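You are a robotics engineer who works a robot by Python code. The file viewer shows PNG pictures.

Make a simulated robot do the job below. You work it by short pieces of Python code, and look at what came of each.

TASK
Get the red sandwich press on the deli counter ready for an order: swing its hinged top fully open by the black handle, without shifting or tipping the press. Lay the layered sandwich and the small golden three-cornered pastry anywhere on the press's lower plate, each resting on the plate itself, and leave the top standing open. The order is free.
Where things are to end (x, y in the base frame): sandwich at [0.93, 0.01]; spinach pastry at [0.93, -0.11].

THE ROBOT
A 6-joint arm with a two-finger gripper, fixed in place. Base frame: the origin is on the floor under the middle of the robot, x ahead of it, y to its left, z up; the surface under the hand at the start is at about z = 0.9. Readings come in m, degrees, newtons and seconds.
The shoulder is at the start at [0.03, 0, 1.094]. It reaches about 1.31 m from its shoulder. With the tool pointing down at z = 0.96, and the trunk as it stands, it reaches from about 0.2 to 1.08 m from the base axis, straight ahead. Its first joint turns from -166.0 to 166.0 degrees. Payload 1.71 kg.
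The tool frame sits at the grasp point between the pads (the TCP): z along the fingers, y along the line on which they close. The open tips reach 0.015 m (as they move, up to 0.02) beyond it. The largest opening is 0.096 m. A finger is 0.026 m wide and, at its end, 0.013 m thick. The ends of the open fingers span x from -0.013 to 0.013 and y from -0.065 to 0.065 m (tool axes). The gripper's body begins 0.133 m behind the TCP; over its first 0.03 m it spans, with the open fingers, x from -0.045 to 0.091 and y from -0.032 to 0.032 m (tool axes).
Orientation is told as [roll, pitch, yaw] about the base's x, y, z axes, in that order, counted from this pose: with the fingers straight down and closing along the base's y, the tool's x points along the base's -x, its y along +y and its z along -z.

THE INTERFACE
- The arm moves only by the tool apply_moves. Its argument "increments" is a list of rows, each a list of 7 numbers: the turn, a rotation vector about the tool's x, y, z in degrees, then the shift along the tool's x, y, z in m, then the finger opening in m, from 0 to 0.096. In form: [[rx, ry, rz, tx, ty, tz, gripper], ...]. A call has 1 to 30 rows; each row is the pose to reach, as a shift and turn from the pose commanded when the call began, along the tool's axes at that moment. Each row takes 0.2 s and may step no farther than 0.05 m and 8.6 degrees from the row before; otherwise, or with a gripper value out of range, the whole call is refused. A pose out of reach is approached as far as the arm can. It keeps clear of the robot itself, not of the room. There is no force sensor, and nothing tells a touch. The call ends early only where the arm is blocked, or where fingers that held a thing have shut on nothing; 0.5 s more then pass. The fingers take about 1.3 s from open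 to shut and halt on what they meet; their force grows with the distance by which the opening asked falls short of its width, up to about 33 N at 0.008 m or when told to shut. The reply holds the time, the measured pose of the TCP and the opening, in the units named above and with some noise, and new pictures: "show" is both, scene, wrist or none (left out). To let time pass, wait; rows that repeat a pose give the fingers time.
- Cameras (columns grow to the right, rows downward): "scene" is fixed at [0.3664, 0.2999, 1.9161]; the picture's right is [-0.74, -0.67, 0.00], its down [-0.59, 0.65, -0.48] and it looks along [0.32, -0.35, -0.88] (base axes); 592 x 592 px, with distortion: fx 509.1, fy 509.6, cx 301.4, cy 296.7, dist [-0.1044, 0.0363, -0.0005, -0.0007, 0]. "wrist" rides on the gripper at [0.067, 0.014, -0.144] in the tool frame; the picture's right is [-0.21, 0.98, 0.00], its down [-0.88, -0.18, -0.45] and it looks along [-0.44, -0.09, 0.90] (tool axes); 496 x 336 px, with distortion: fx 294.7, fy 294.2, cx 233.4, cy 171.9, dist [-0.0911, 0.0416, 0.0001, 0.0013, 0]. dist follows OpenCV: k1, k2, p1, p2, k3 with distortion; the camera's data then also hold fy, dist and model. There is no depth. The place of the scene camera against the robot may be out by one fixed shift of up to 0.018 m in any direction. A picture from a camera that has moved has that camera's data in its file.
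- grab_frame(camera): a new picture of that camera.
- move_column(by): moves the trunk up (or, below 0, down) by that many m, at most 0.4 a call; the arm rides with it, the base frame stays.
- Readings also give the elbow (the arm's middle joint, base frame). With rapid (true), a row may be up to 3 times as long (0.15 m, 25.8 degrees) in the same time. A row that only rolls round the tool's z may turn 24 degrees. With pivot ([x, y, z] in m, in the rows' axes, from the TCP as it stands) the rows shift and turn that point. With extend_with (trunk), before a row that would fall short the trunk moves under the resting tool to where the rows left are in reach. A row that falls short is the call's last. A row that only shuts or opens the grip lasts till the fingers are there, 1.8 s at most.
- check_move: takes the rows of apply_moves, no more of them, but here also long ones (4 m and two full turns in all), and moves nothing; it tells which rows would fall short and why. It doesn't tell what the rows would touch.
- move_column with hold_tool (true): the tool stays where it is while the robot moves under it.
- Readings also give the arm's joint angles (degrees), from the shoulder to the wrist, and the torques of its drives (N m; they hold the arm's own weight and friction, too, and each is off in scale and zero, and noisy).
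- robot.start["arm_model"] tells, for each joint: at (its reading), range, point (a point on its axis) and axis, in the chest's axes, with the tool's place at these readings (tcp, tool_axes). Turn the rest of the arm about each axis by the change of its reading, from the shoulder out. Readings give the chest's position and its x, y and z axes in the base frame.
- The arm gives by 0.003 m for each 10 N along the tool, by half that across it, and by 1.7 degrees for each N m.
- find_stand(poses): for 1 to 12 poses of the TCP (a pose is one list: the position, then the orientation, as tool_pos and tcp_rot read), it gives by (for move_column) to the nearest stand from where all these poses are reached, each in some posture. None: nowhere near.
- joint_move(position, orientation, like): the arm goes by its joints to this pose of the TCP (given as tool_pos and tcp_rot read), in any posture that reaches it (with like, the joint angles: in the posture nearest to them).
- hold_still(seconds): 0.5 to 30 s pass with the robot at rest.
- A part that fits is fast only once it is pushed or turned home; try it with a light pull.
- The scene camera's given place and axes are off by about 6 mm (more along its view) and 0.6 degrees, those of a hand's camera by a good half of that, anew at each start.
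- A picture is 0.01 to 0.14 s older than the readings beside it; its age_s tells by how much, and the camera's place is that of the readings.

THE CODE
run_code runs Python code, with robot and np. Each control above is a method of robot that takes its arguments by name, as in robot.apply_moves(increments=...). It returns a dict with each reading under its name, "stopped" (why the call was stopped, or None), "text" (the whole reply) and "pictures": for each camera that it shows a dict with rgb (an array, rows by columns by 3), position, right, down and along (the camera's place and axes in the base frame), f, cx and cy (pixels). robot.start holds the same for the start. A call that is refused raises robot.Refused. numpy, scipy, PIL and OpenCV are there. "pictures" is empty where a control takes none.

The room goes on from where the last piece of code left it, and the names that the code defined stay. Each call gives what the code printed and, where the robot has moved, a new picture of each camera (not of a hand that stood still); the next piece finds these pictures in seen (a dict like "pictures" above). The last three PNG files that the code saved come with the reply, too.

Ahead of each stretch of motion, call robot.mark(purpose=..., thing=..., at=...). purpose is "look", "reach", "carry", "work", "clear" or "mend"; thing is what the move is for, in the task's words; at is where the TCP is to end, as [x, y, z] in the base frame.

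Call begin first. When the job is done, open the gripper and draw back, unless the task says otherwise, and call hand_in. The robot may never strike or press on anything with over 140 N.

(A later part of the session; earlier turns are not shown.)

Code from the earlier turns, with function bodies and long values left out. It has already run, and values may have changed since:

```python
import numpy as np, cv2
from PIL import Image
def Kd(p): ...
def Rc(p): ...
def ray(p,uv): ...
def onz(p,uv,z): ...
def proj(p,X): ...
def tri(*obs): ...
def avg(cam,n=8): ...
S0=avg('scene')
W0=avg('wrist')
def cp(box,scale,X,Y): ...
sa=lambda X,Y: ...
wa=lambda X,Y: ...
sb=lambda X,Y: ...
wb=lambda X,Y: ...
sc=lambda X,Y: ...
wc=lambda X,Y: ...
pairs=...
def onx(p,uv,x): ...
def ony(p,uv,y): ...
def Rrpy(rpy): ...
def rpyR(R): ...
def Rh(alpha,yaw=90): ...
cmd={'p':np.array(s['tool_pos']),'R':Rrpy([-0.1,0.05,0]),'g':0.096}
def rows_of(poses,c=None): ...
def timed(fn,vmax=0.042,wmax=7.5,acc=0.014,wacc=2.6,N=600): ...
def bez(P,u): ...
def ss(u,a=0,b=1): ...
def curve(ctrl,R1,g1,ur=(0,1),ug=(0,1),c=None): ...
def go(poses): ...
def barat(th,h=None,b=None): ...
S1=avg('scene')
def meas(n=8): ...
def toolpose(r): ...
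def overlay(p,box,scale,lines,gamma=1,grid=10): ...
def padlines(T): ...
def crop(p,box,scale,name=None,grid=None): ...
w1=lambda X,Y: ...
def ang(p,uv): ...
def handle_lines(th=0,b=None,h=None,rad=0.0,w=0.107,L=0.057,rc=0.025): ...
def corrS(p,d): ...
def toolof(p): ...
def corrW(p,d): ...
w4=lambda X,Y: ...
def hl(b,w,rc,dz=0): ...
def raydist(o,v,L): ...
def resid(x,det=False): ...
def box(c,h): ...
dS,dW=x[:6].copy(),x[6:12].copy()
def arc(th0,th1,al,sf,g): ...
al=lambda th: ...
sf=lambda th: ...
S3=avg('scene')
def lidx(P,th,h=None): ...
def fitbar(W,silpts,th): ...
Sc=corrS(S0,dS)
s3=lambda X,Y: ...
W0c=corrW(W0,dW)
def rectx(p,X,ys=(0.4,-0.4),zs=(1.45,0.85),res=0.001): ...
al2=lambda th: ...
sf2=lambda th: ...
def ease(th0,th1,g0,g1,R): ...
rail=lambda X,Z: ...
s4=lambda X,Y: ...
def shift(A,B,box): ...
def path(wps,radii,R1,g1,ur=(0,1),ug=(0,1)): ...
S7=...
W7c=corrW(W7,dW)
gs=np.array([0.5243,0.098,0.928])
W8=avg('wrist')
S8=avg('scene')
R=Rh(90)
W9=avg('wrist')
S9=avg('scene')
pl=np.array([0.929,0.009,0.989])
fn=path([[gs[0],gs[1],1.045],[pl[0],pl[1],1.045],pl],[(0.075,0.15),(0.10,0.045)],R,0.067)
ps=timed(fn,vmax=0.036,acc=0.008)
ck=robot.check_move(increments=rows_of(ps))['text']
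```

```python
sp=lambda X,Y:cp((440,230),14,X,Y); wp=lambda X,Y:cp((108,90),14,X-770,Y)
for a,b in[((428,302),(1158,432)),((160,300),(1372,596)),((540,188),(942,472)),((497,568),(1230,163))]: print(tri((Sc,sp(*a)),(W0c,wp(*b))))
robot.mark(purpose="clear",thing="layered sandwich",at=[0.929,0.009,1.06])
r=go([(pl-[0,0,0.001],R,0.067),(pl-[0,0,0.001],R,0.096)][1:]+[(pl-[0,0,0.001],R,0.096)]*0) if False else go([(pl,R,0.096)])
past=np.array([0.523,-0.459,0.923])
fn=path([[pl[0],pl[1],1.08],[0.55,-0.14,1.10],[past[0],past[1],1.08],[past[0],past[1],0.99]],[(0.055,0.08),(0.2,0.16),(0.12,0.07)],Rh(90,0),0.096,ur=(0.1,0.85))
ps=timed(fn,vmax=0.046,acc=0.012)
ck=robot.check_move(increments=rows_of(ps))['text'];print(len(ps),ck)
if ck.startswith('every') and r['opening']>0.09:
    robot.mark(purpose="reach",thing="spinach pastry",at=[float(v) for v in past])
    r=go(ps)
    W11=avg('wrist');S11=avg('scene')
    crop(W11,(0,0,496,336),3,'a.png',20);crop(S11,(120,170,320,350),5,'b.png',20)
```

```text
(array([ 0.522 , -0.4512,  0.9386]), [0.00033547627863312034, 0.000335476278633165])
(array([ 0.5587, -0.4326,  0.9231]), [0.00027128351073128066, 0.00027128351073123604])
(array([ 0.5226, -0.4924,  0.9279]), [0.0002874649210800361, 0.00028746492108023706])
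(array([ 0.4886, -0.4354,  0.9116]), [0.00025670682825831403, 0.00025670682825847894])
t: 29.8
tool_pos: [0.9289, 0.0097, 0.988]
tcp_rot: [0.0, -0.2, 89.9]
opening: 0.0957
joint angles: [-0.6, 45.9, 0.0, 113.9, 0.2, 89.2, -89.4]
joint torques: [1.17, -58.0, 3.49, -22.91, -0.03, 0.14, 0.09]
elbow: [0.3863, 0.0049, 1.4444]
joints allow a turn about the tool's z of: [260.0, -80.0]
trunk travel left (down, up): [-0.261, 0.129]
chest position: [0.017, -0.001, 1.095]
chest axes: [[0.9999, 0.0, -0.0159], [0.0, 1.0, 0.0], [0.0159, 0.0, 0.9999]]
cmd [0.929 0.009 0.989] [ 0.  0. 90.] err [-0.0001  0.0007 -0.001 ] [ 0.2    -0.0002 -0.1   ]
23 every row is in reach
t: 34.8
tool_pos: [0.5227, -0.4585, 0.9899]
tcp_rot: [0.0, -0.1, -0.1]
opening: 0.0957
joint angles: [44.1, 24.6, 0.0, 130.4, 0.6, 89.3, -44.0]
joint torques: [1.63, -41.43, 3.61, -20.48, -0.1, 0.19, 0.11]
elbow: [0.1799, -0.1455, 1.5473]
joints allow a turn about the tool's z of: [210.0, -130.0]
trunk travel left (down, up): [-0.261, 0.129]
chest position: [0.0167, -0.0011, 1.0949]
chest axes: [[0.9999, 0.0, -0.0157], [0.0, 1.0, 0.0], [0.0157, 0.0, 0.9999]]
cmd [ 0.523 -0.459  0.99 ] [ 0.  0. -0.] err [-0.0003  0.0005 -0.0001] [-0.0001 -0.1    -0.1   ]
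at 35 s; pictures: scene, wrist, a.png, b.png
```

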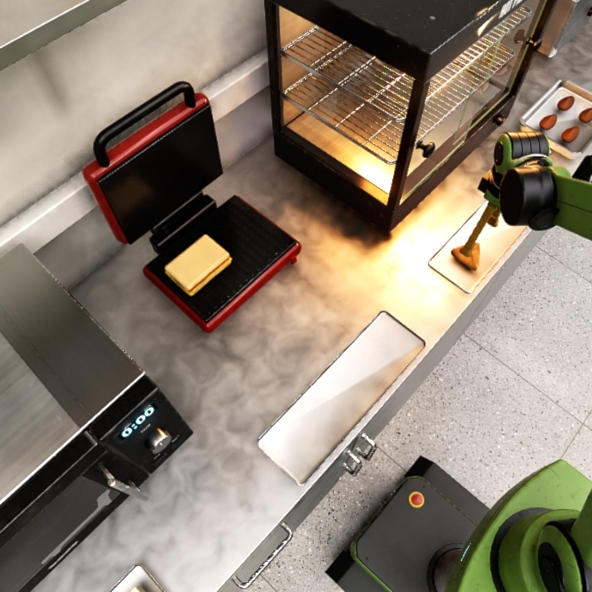

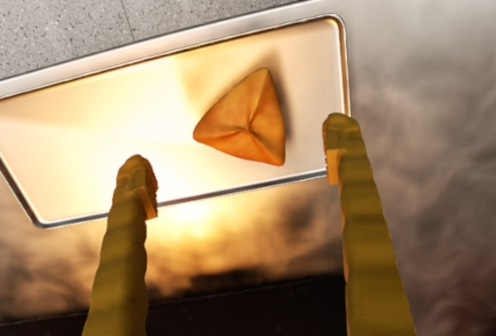

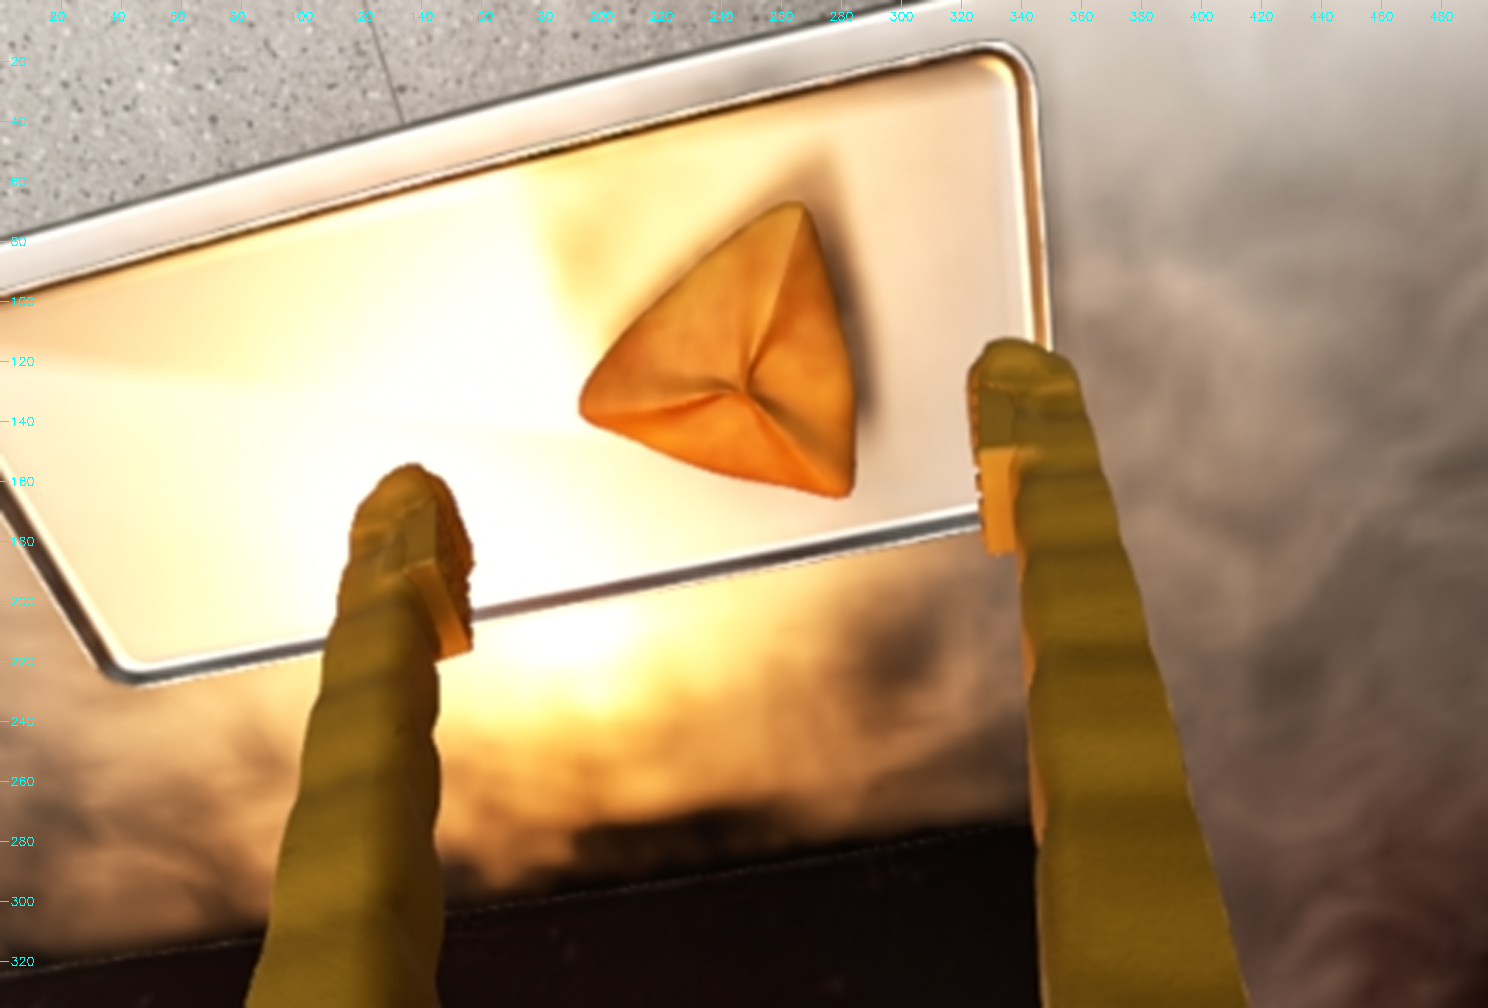

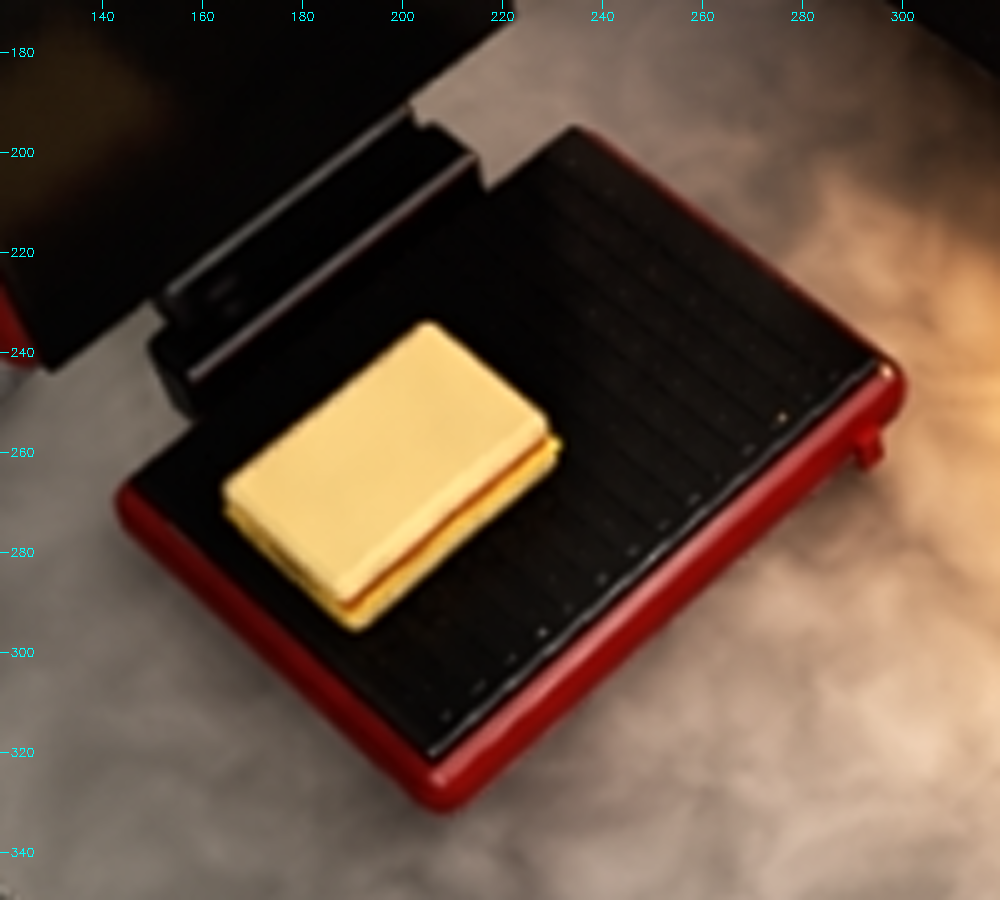

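```python
W11c=corrW(W11,dW)
for a,b,c_ in[((428,302),(1158,432),(746,389)),((160,300),(1372,596),(845,494)),((540,188),(942,472),(583,412)),((497,568),(1230,163),(798,204))]:
    print(tri((Sc,sp(*a)),(W0c,wp(*b)),(W11c,w1(*c_))))
for k,u in(('tray2 near left',(1018,55)),): print(tri((Sc,pairs[k][0]),(W0c,pairs[k][1]),(W11c,w1(*u))))
for u in[(580,405),(610,345),(700,255),(795,203),(822,250),(843,330),(856,400),(855,470),(843,497),(710,470)]: print(onz(W11c,w1(*u),0.918))
print(toolof(W11)[0])
s5=lambda X,Y:cp((120,170),5,X,Y)
Q=np.array([onz(Sc,s5(*u),0.992) for u in[(430,321),(548,422),(343,598),(224,489)]]);print(Q,Q.mean(0))
print('counter edge',tri((W11c,w1(402,122)),(W0c,wb(1060,85)))[0], [onz(p,u,0.9)[0] for p,u in((W11c,w1(402,122)),(W7c,w1(1010,850)),(corrW(W8,dW),w1(1050,100)))])
```

```text
(array([ 0.5215, -0.4499,  0.9407]), [0.0005236410239416939, 0.0004991221437045604, 0.0003425827233918491])
(array([ 0.5582, -0.4307,  0.9268]), [0.0008455152884621975, 0.000690405182389834, 0.0007442697475488056])
(array([ 0.5217, -0.4897,  0.9317]), [0.0005592831645317529, 0.0008246191908322633, 0.0005430219098696234])
(array([ 0.4872, -0.4304,  0.92  ]), [0.0012006900162790512, 0.0017165470829353417, 0.0008457467629329686])
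(array([ 0.4655, -0.3746,  0.9108]), [0.0005073629367017557, 0.0010175099206663806, 0.0005713791457223285])
[ 0.5239 -0.4924  0.918 ]
[ 0.5104 -0.4809  0.918 ]
[ 0.4937 -0.4543  0.918 ]
[ 0.4868 -0.4302  0.918 ]
[ 0.4988 -0.4258  0.918 ]
[ 0.519  -0.4238  0.918 ]
[ 0.5377 -0.4233  0.918 ]
[ 0.557  -0.4263  0.918 ]
[ 0.5642 -0.4306  0.918 ]
[ 0.5488 -0.4638  0.918 ]
[ 0.5245 -0.4594  0.9895]
[[ 0.9673 -0.0514  0.992 ]
 [ 0.8901 -0.0501  0.992 ]
 [ 0.8891  0.0671  0.992 ]
 [ 0.9667  0.0665  0.992 ]] [0.9283 0.008  0.992 ]
counter edge [ 0.4494 -0.5927  0.6253] [np.float64(0.44879140852623706), np.float64(0.4502096136724711), np.float64(0.4505215955281235)]
at 35 s; pictures: none, as the robot has not moved
```

```python
gp=np.array([0.522,-0.4577,0.926]);Rp=Rh(90,0)
ps=timed(curve([gp],Rp,0.086),vmax=0.03,acc=0.012)
robot.mark(purpose="reach",thing="spinach pastry",at=[float(v) for v in gp])
r=go(ps+[(gp,Rp,0.060)])
W12=avg('wrist');S12=avg('scene')
crop(W12,(90,20,380,280),4,'a.png',20);crop(S12,(420,190,530,300),8,'b.png',20)
```

```text
t: 37.0
tool_pos: [0.5222, -0.4564, 0.9249]
tcp_rot: [-0.1, 0.0, -0.1]
opening: 0.0596
joint angles: [43.9, 29.9, 0.0, 137.8, 0.5, 89.4, -43.8]
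joint torques: [1.76, -42.66, 3.41, -18.4, 0.02, 0.17, 0.12]
elbow: [0.2062, -0.1716, 1.5271]
joints allow a turn about the tool's z of: [210.0, -130.0]
trunk travel left (down, up): [-0.261, 0.129]
chest position: [0.0168, -0.0011, 1.0949]
chest axes: [[0.9999, 0.0, -0.0157], [0.0, 1.0, 0.0001], [0.0157, -0.0001, 0.9999]]
cmd [ 0.522  -0.4577  0.926 ] [0. 0. 0.] err [ 0.0002  0.0013 -0.0011] [-0.1     0.0001 -0.1   ]
at 37 s; pictures: scene, wrist, a.png, b.png
```

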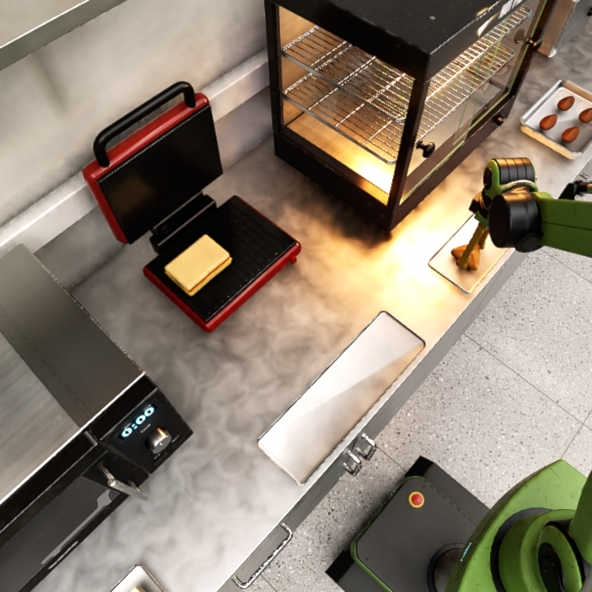

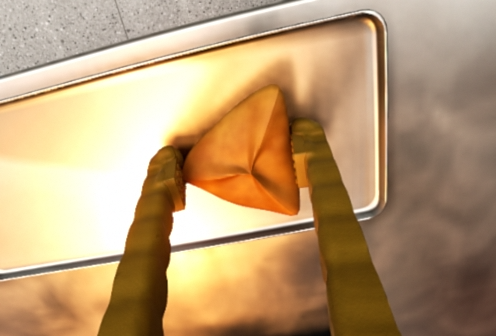

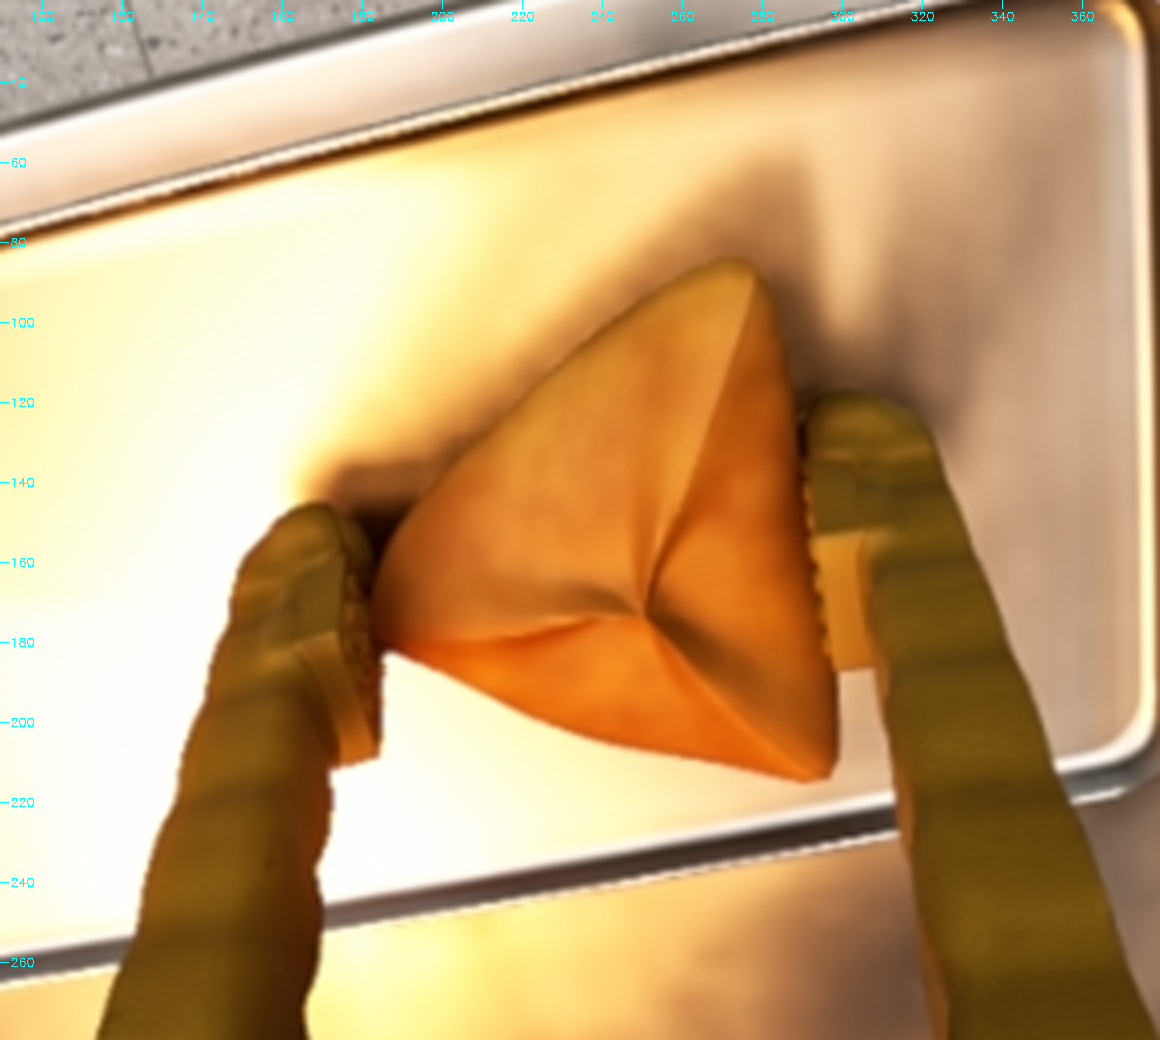

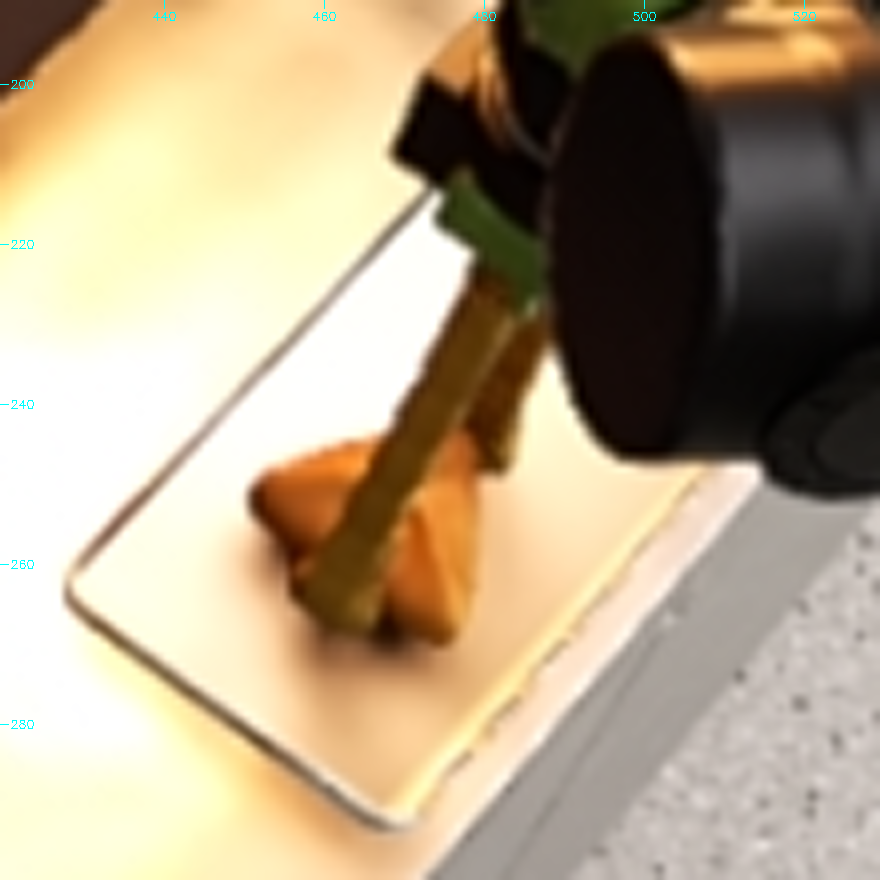

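```python
robot.mark(purpose="carry",thing="spinach pastry",at=[0.93,-0.12,0.984])
r=go([(gp,Rp,0.055)]+[(gp+[0,0,d],Rp,0.055) for d in(0.004,0.014,0.026,0.032)])
W13=avg('wrist');S13=avg('scene')
Image.fromarray(np.hstack([crop(W12,(130,60,340,250),4,None,20),crop(W13,(130,60,340,250),4,None,20)])).save('a.png')
```

```text
t: 38.9
tool_pos: [0.5223, -0.4575, 0.9579]
tcp_rot: [-0.1, 0.3, -0.1]
opening: 0.0536
joint angles: [43.9, 27.1, 0.0, 134.1, 0.4, 89.4, -43.8]
joint torques: [1.92, -42.17, 3.49, -19.29, -0.03, 0.09, 0.06]
elbow: [0.1922, -0.156, 1.5367]
joints allow a turn about the tool's z of: [210.0, -130.0]
trunk travel left (down, up): [-0.261, 0.129]
chest position: [0.0168, -0.0011, 1.0949]
chest axes: [[0.9999, 0.0, -0.0157], [0.0, 1.0, 0.0001], [0.0157, -0.0001, 0.9999]]
cmd [ 0.522  -0.4577  0.958 ] [0. 0. 0.] err [ 0.0003  0.0002 -0.0001] [-0.0997  0.3001 -0.0997]
at 39 s; pictures: scene, wrist, a.png
```

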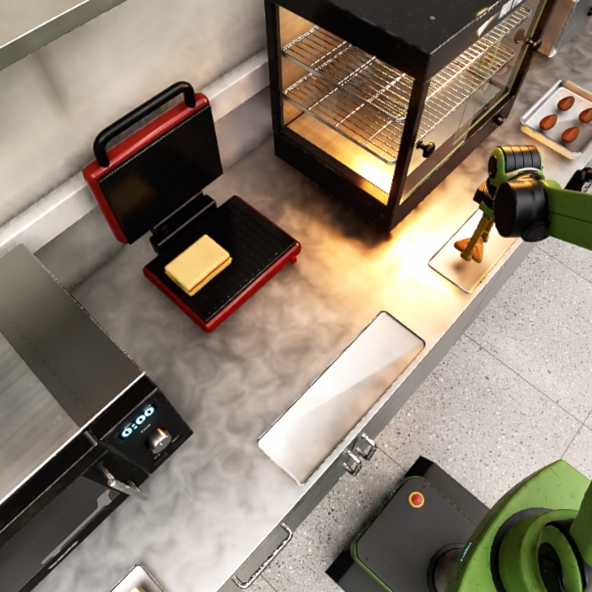

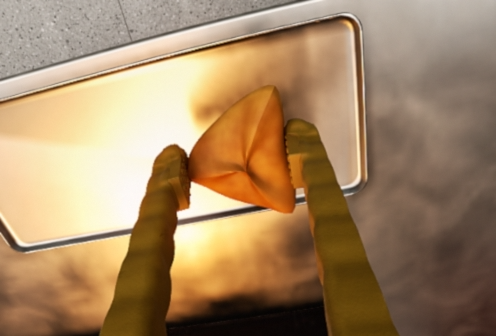

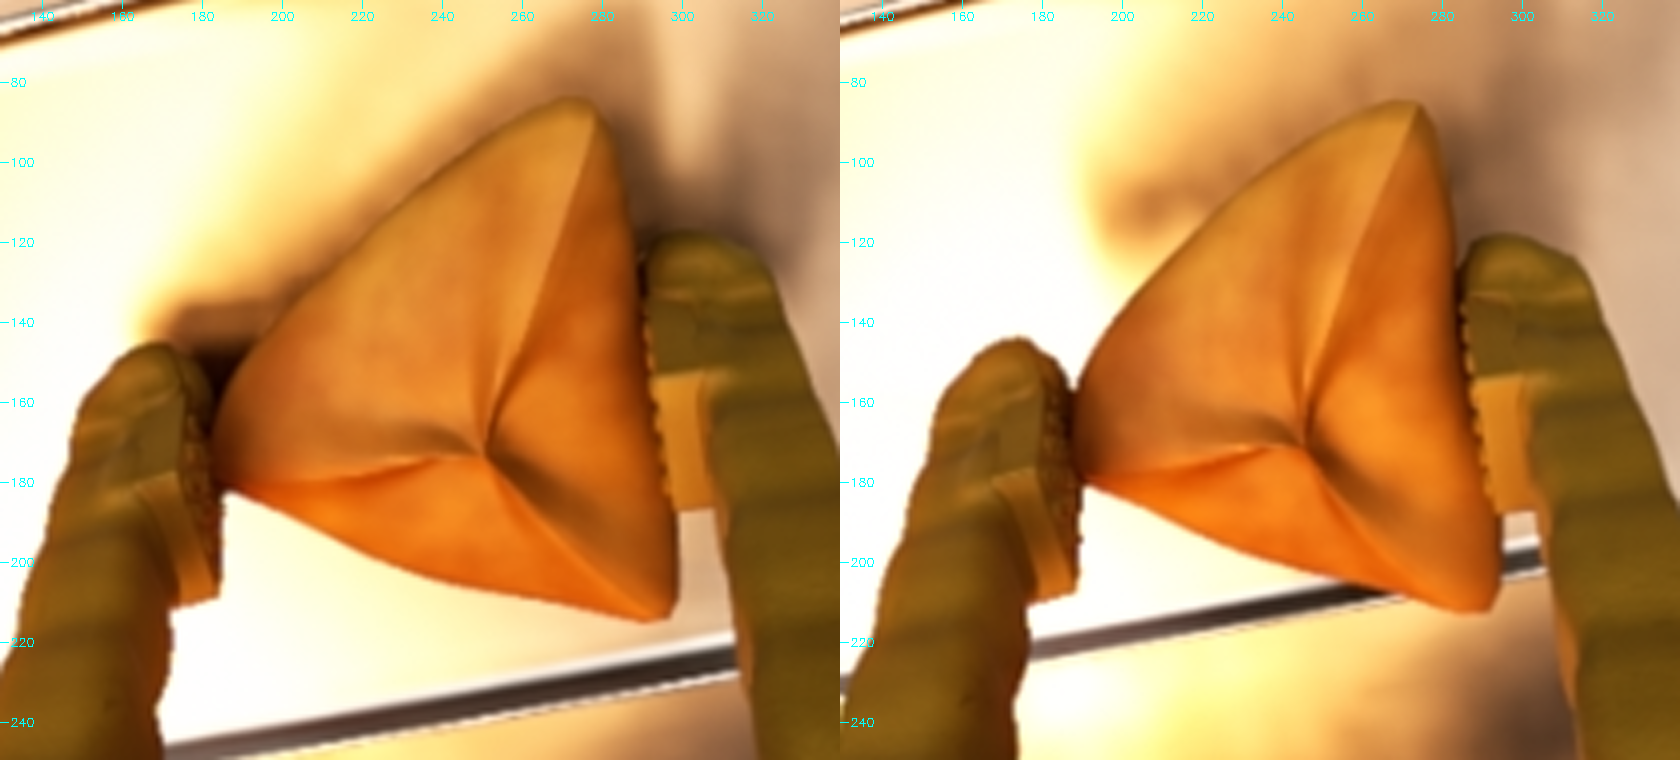

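```python
pp=np.array([0.929,-0.119,0.985])
fn=path([[gp[0],gp[1],1.04],[0.58,-0.16,1.04],[pp[0],pp[1],1.04],pp],[(0.075,0.1),(0.19,0.22),(0.10,0.045)],Rp,0.055)
ps=timed(fn,vmax=0.04,acc=0.009)
print(min(np.hypot(p[0]-.698,p[1]+.38) for p,_,_ in ps))
ck=robot.check_move(increments=rows_of(ps))['text'];print(len(ps),ck)
if ck.startswith('every'):
    robot.mark(purpose="carry",thing="spinach pastry",at=[float(v) for v in pp])
    r=go(ps)
    W14=avg('wrist');S14=avg('scene')
    Image.fromarray(np.hstack([crop(W13,(130,60,340,250),4,None,20),crop(W14,(130,60,340,250),4,None,20)])).save('a.png')
    crop(S14,(120,170,320,350),5,'b.png',20)
```

```text
0.15824695057933144
22 every row is in reach
t: 43.9
tool_pos: [0.9291, -0.1182, 0.9847]
tcp_rot: [0.0, 0.0, -0.1]
opening: 0.0536
joint angles: [7.7, 46.9, 0.0, 113.5, 0.1, 89.1, -7.6]
joint torques: [1.48, -58.4, 3.63, -23.27, 0.11, 0.15, 0.03]
elbow: [0.3925, -0.0489, 1.435]
joints allow a turn about the tool's z of: [180.0, -160.0]
trunk travel left (down, up): [-0.261, 0.129]
chest position: [0.0171, -0.001, 1.095]
chest axes: [[0.9999, 0.0, -0.016], [0.0, 1.0, 0.0], [0.016, 0.0, 0.9999]]
cmd [ 0.929 -0.119  0.985] [0. 0. 0.] err [ 0.0001  0.0008 -0.0003] [ 0.   0.  -0.1]
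at 44 s; pictures: scene, wrist, a.png, b.png
```

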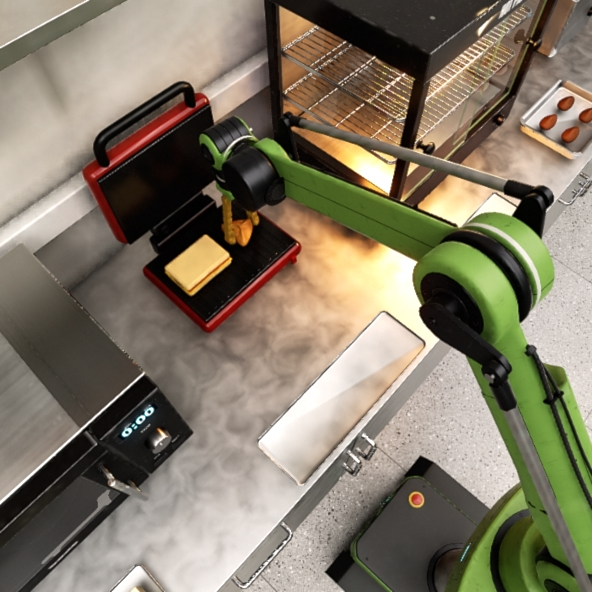

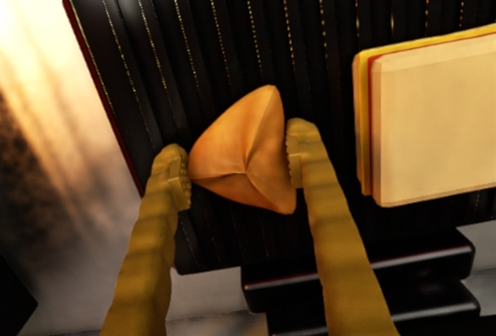

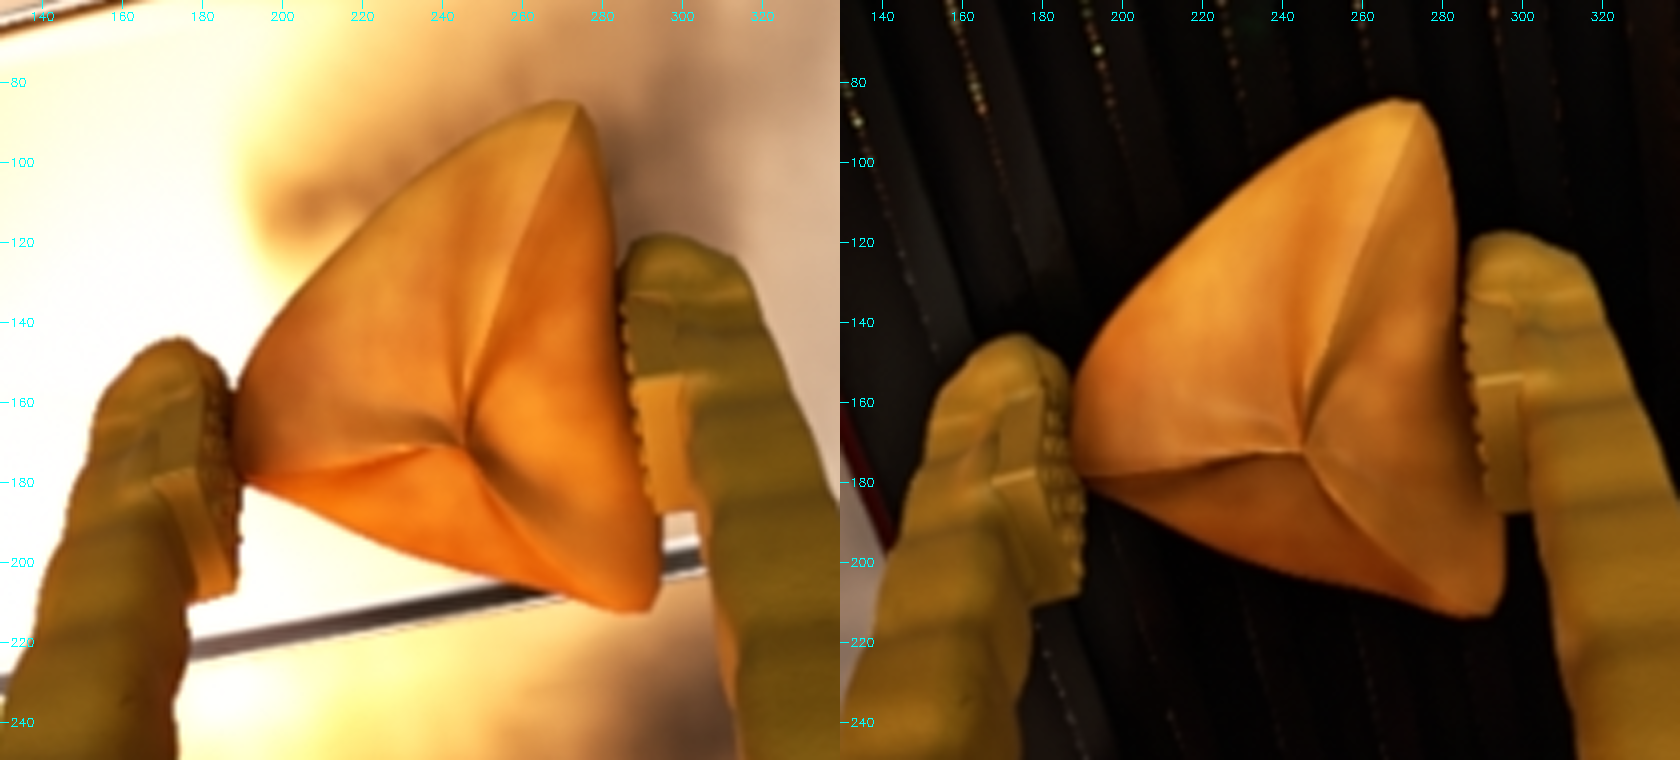

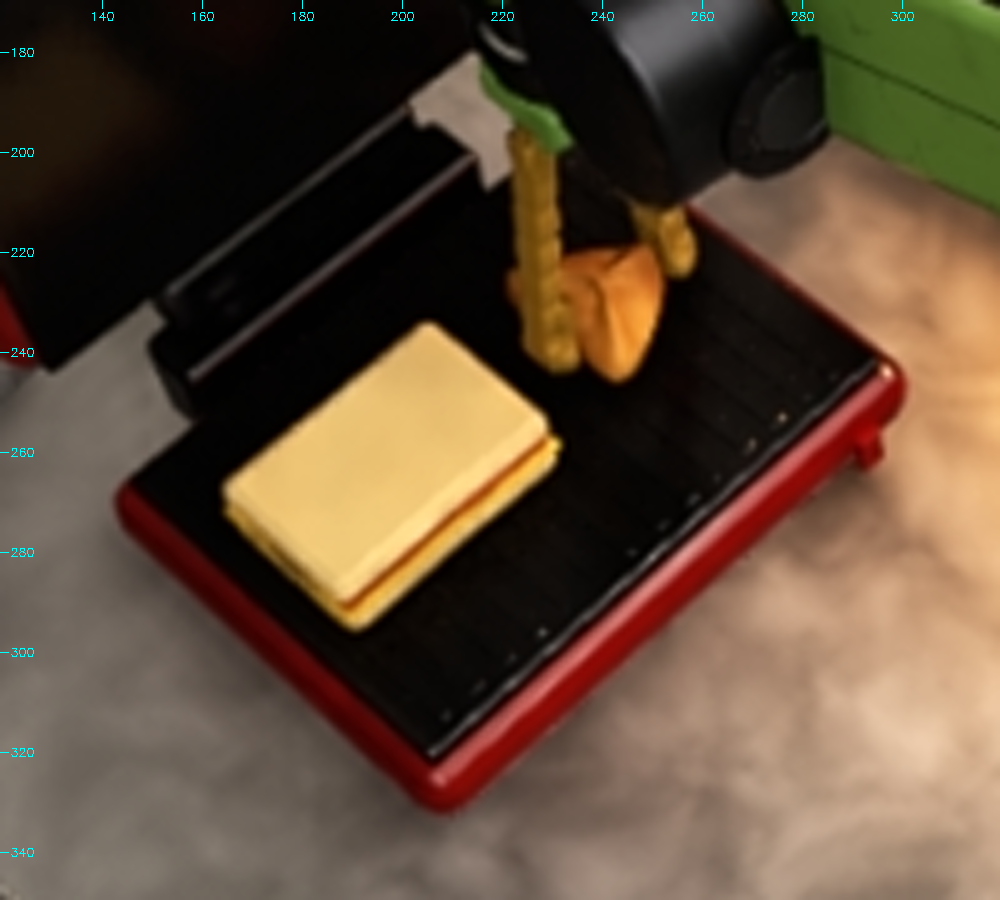

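```python
end=[0.72,-0.13,1.14]
robot.mark(purpose="clear",thing="spinach pastry",at=end)
g_=cmd['g'];cmd['g']=0.080
fn=path([[pp[0],pp[1],1.09],end],[(0.06,0.09)],Rp,0.096,ug=(0.25,0.8));cmd['g']=g_
r=go([(pp,Rp,0.080)]+timed(fn,vmax=0.042,acc=0.011))
W15=avg('wrist');S15=avg('scene')
print('lid',shift(S7,S15,(78,160,110,190)),'handle',shift(S7,S15,(85,120,125,160)),'base',shift(S3,S15,(190,305,230,340)),'tray1',shift(S0,S15,(370,300,435,360)),'tray2',shift(S1,S15,(480,185,540,230)))
crop(S15,(70,70,330,350),4,'a.png',20);crop(W15,(0,0,496,336),2,'b.png',20)
```

```text
t: 47.4
tool_pos: [0.7196, -0.1306, 1.139]
tcp_rot: [0.0, 0.0, 0.0]
opening: 0.0941
joint angles: [11.0, 17.7, 0.0, 111.3, 0.2, 89.1, -10.9]
joint torques: [1.47, -38.36, 3.63, -22.94, -0.1, 0.22, 0.1]
elbow: [0.1788, -0.0289, 1.5695]
joints allow a turn about the tool's z of: [180.0, -160.0]
trunk travel left (down, up): [-0.261, 0.129]
chest position: [0.0168, -0.0009, 1.0949]
chest axes: [[0.9999, 0.0, -0.0157], [0.0, 1.0, -0.0001], [0.0157, 0.0001, 0.9999]]
cmd [ 0.72 -0.13  1.14] [0. 0. 0.] err [-0.0004 -0.0006 -0.001 ] [0. 0. 0.]
Traceback (most recent call last):
  File "code31", line 8, in <module>
    print('lid',shift(S7,S15,(78,160,110,190)),'handle',shift(S7,S15,(85,120,125,160)),'base',shift(S3,S15,(190,305,230,340)),'tray1',shift(S0,S15,(370,300,435,360)),'tray2',shift(S1,S15,(480,185,540,230)))
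                                                                                                                                                                              ~~~~~^^^^^^^^^^^^^^^^^^^^^^^^^^
  File "code20", line 9, in shift
    c,M=cv2.findTransformECC(a,b,np.eye(2,3,dtype=np.float32),cv2.MOTION_TRANSLATION,(3,100,1e-6),None,3);return M[:,2].round(2),round(c,3)
        ~~~~~~~~~~~~~~~~~~~~^^^^^^^^^^^^^^^^^^^^^^^^^^^^^^^^^^^^^^^^^^^^^^^^^^^^^^^^^^^^^^^^^^^^^^^^^^^^^
cv2.error: OpenCV(4.12.0) /io/opencv/modules/video/src/ecc.cpp:589: error: (-7:Iterations do not converge) The algorithm stopped before its convergence. The correlation is going to be minimized. Images may be uncorrelated or non-overlapped in function 'findTransformECC'
at 47 s; pictures: scene, wrist
```

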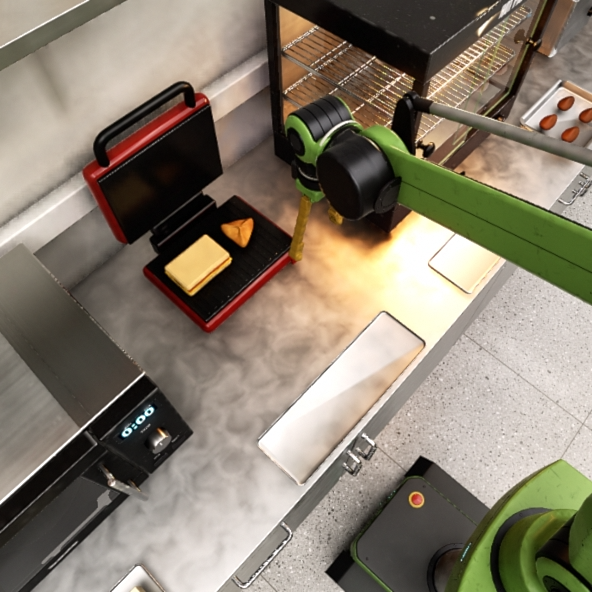

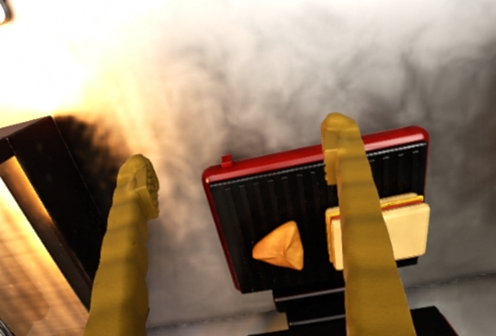

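```python
print('lid',shift(S7,S15,(78,160,110,190)),'handle',shift(S7,S15,(85,120,125,160)),'base',shift(S3,S15,(190,305,230,340)),shift(S0,S15,(190,323,222,340)),'tray1',shift(S0,S15,(370,300,435,360)),'tray2',shift(S0,S15,(440,275,485,300)))
W15c=corrW(W15,dW)
print('pastry',tri((Sc,(239.5,227.5)),(W15c,(284,254))))
Image.fromarray(overlay(corrS(S15,dS),(70,70,330,350),4,[[[0.93,0.01,0.993]],[[0.93,-0.11,0.995]]],0.8,20)).save('a.png')
Image.fromarray(overlay(W15c,(190,110,450,320),4,[[[0.93,0.01,0.993]],[[0.93,-0.11,0.995]]],0.8,20)).save('b.png')
```

```text
lid (array([-0.02,  0.01], dtype=float32), 1.0) handle (array([-0.02,  0.02], dtype=float32), 1.0) base (array([-0.08, -0.  ], dtype=float32), 0.994) (array([-0.11, -0.02], dtype=float32), 0.962) tray1 (array([-0.04,  0.06], dtype=float32), 0.993) tray2 (array([-0.01,  0.04], dtype=float32), 0.956)
pastry (array([ 0.9211, -0.1113,  0.9975]), [0.0001580847189437451, 0.00015808471894375402])
at 47 s; pictures: a.png, b.png
```

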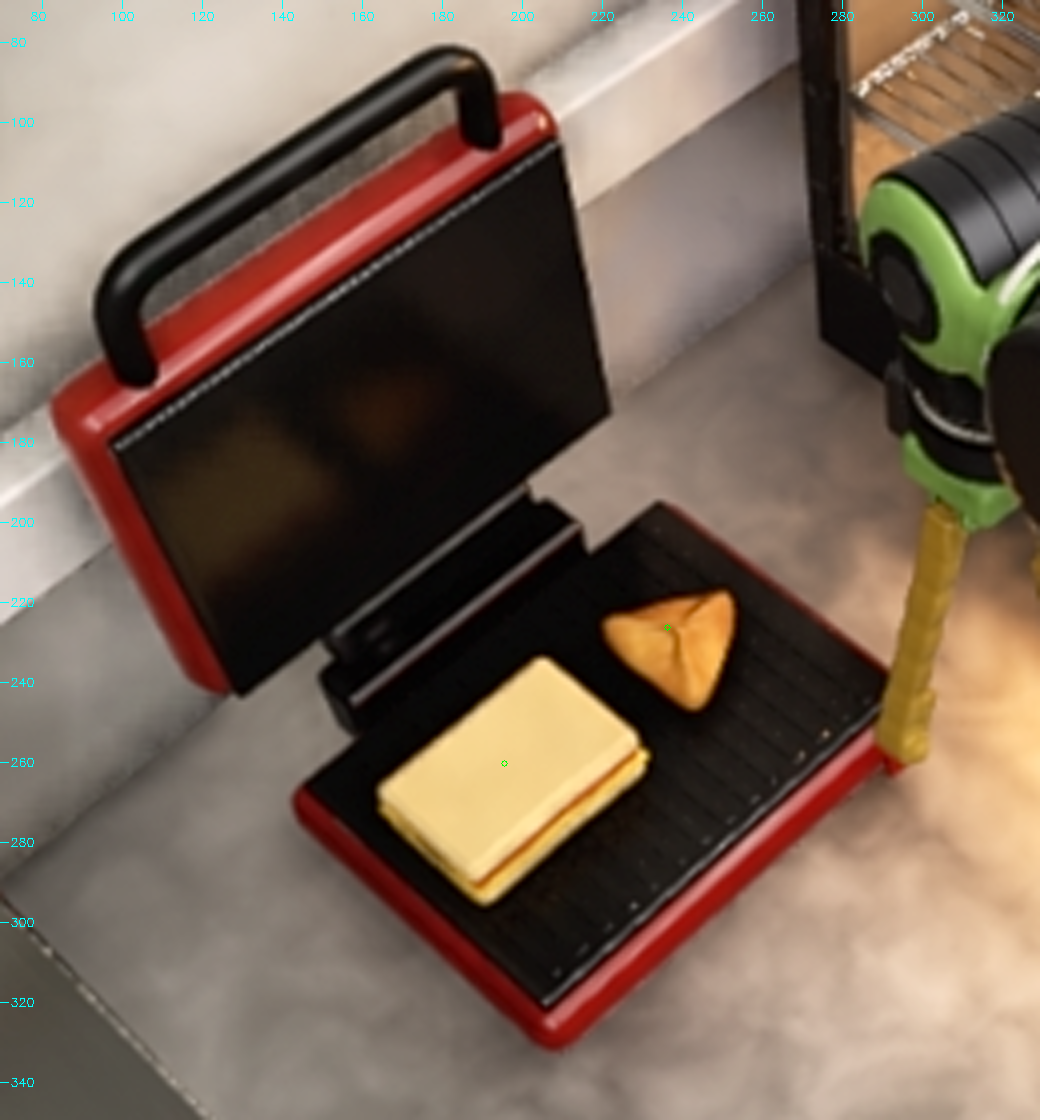

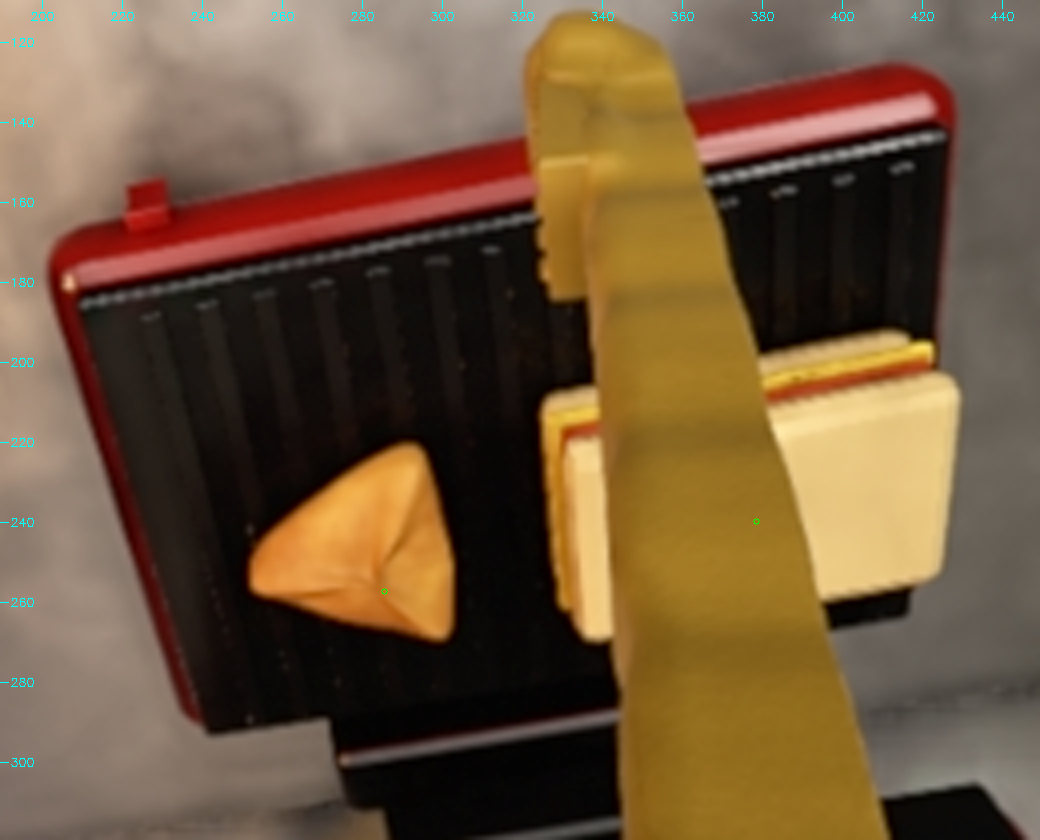

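Request:
hand_in()

```text
Handed in.
```

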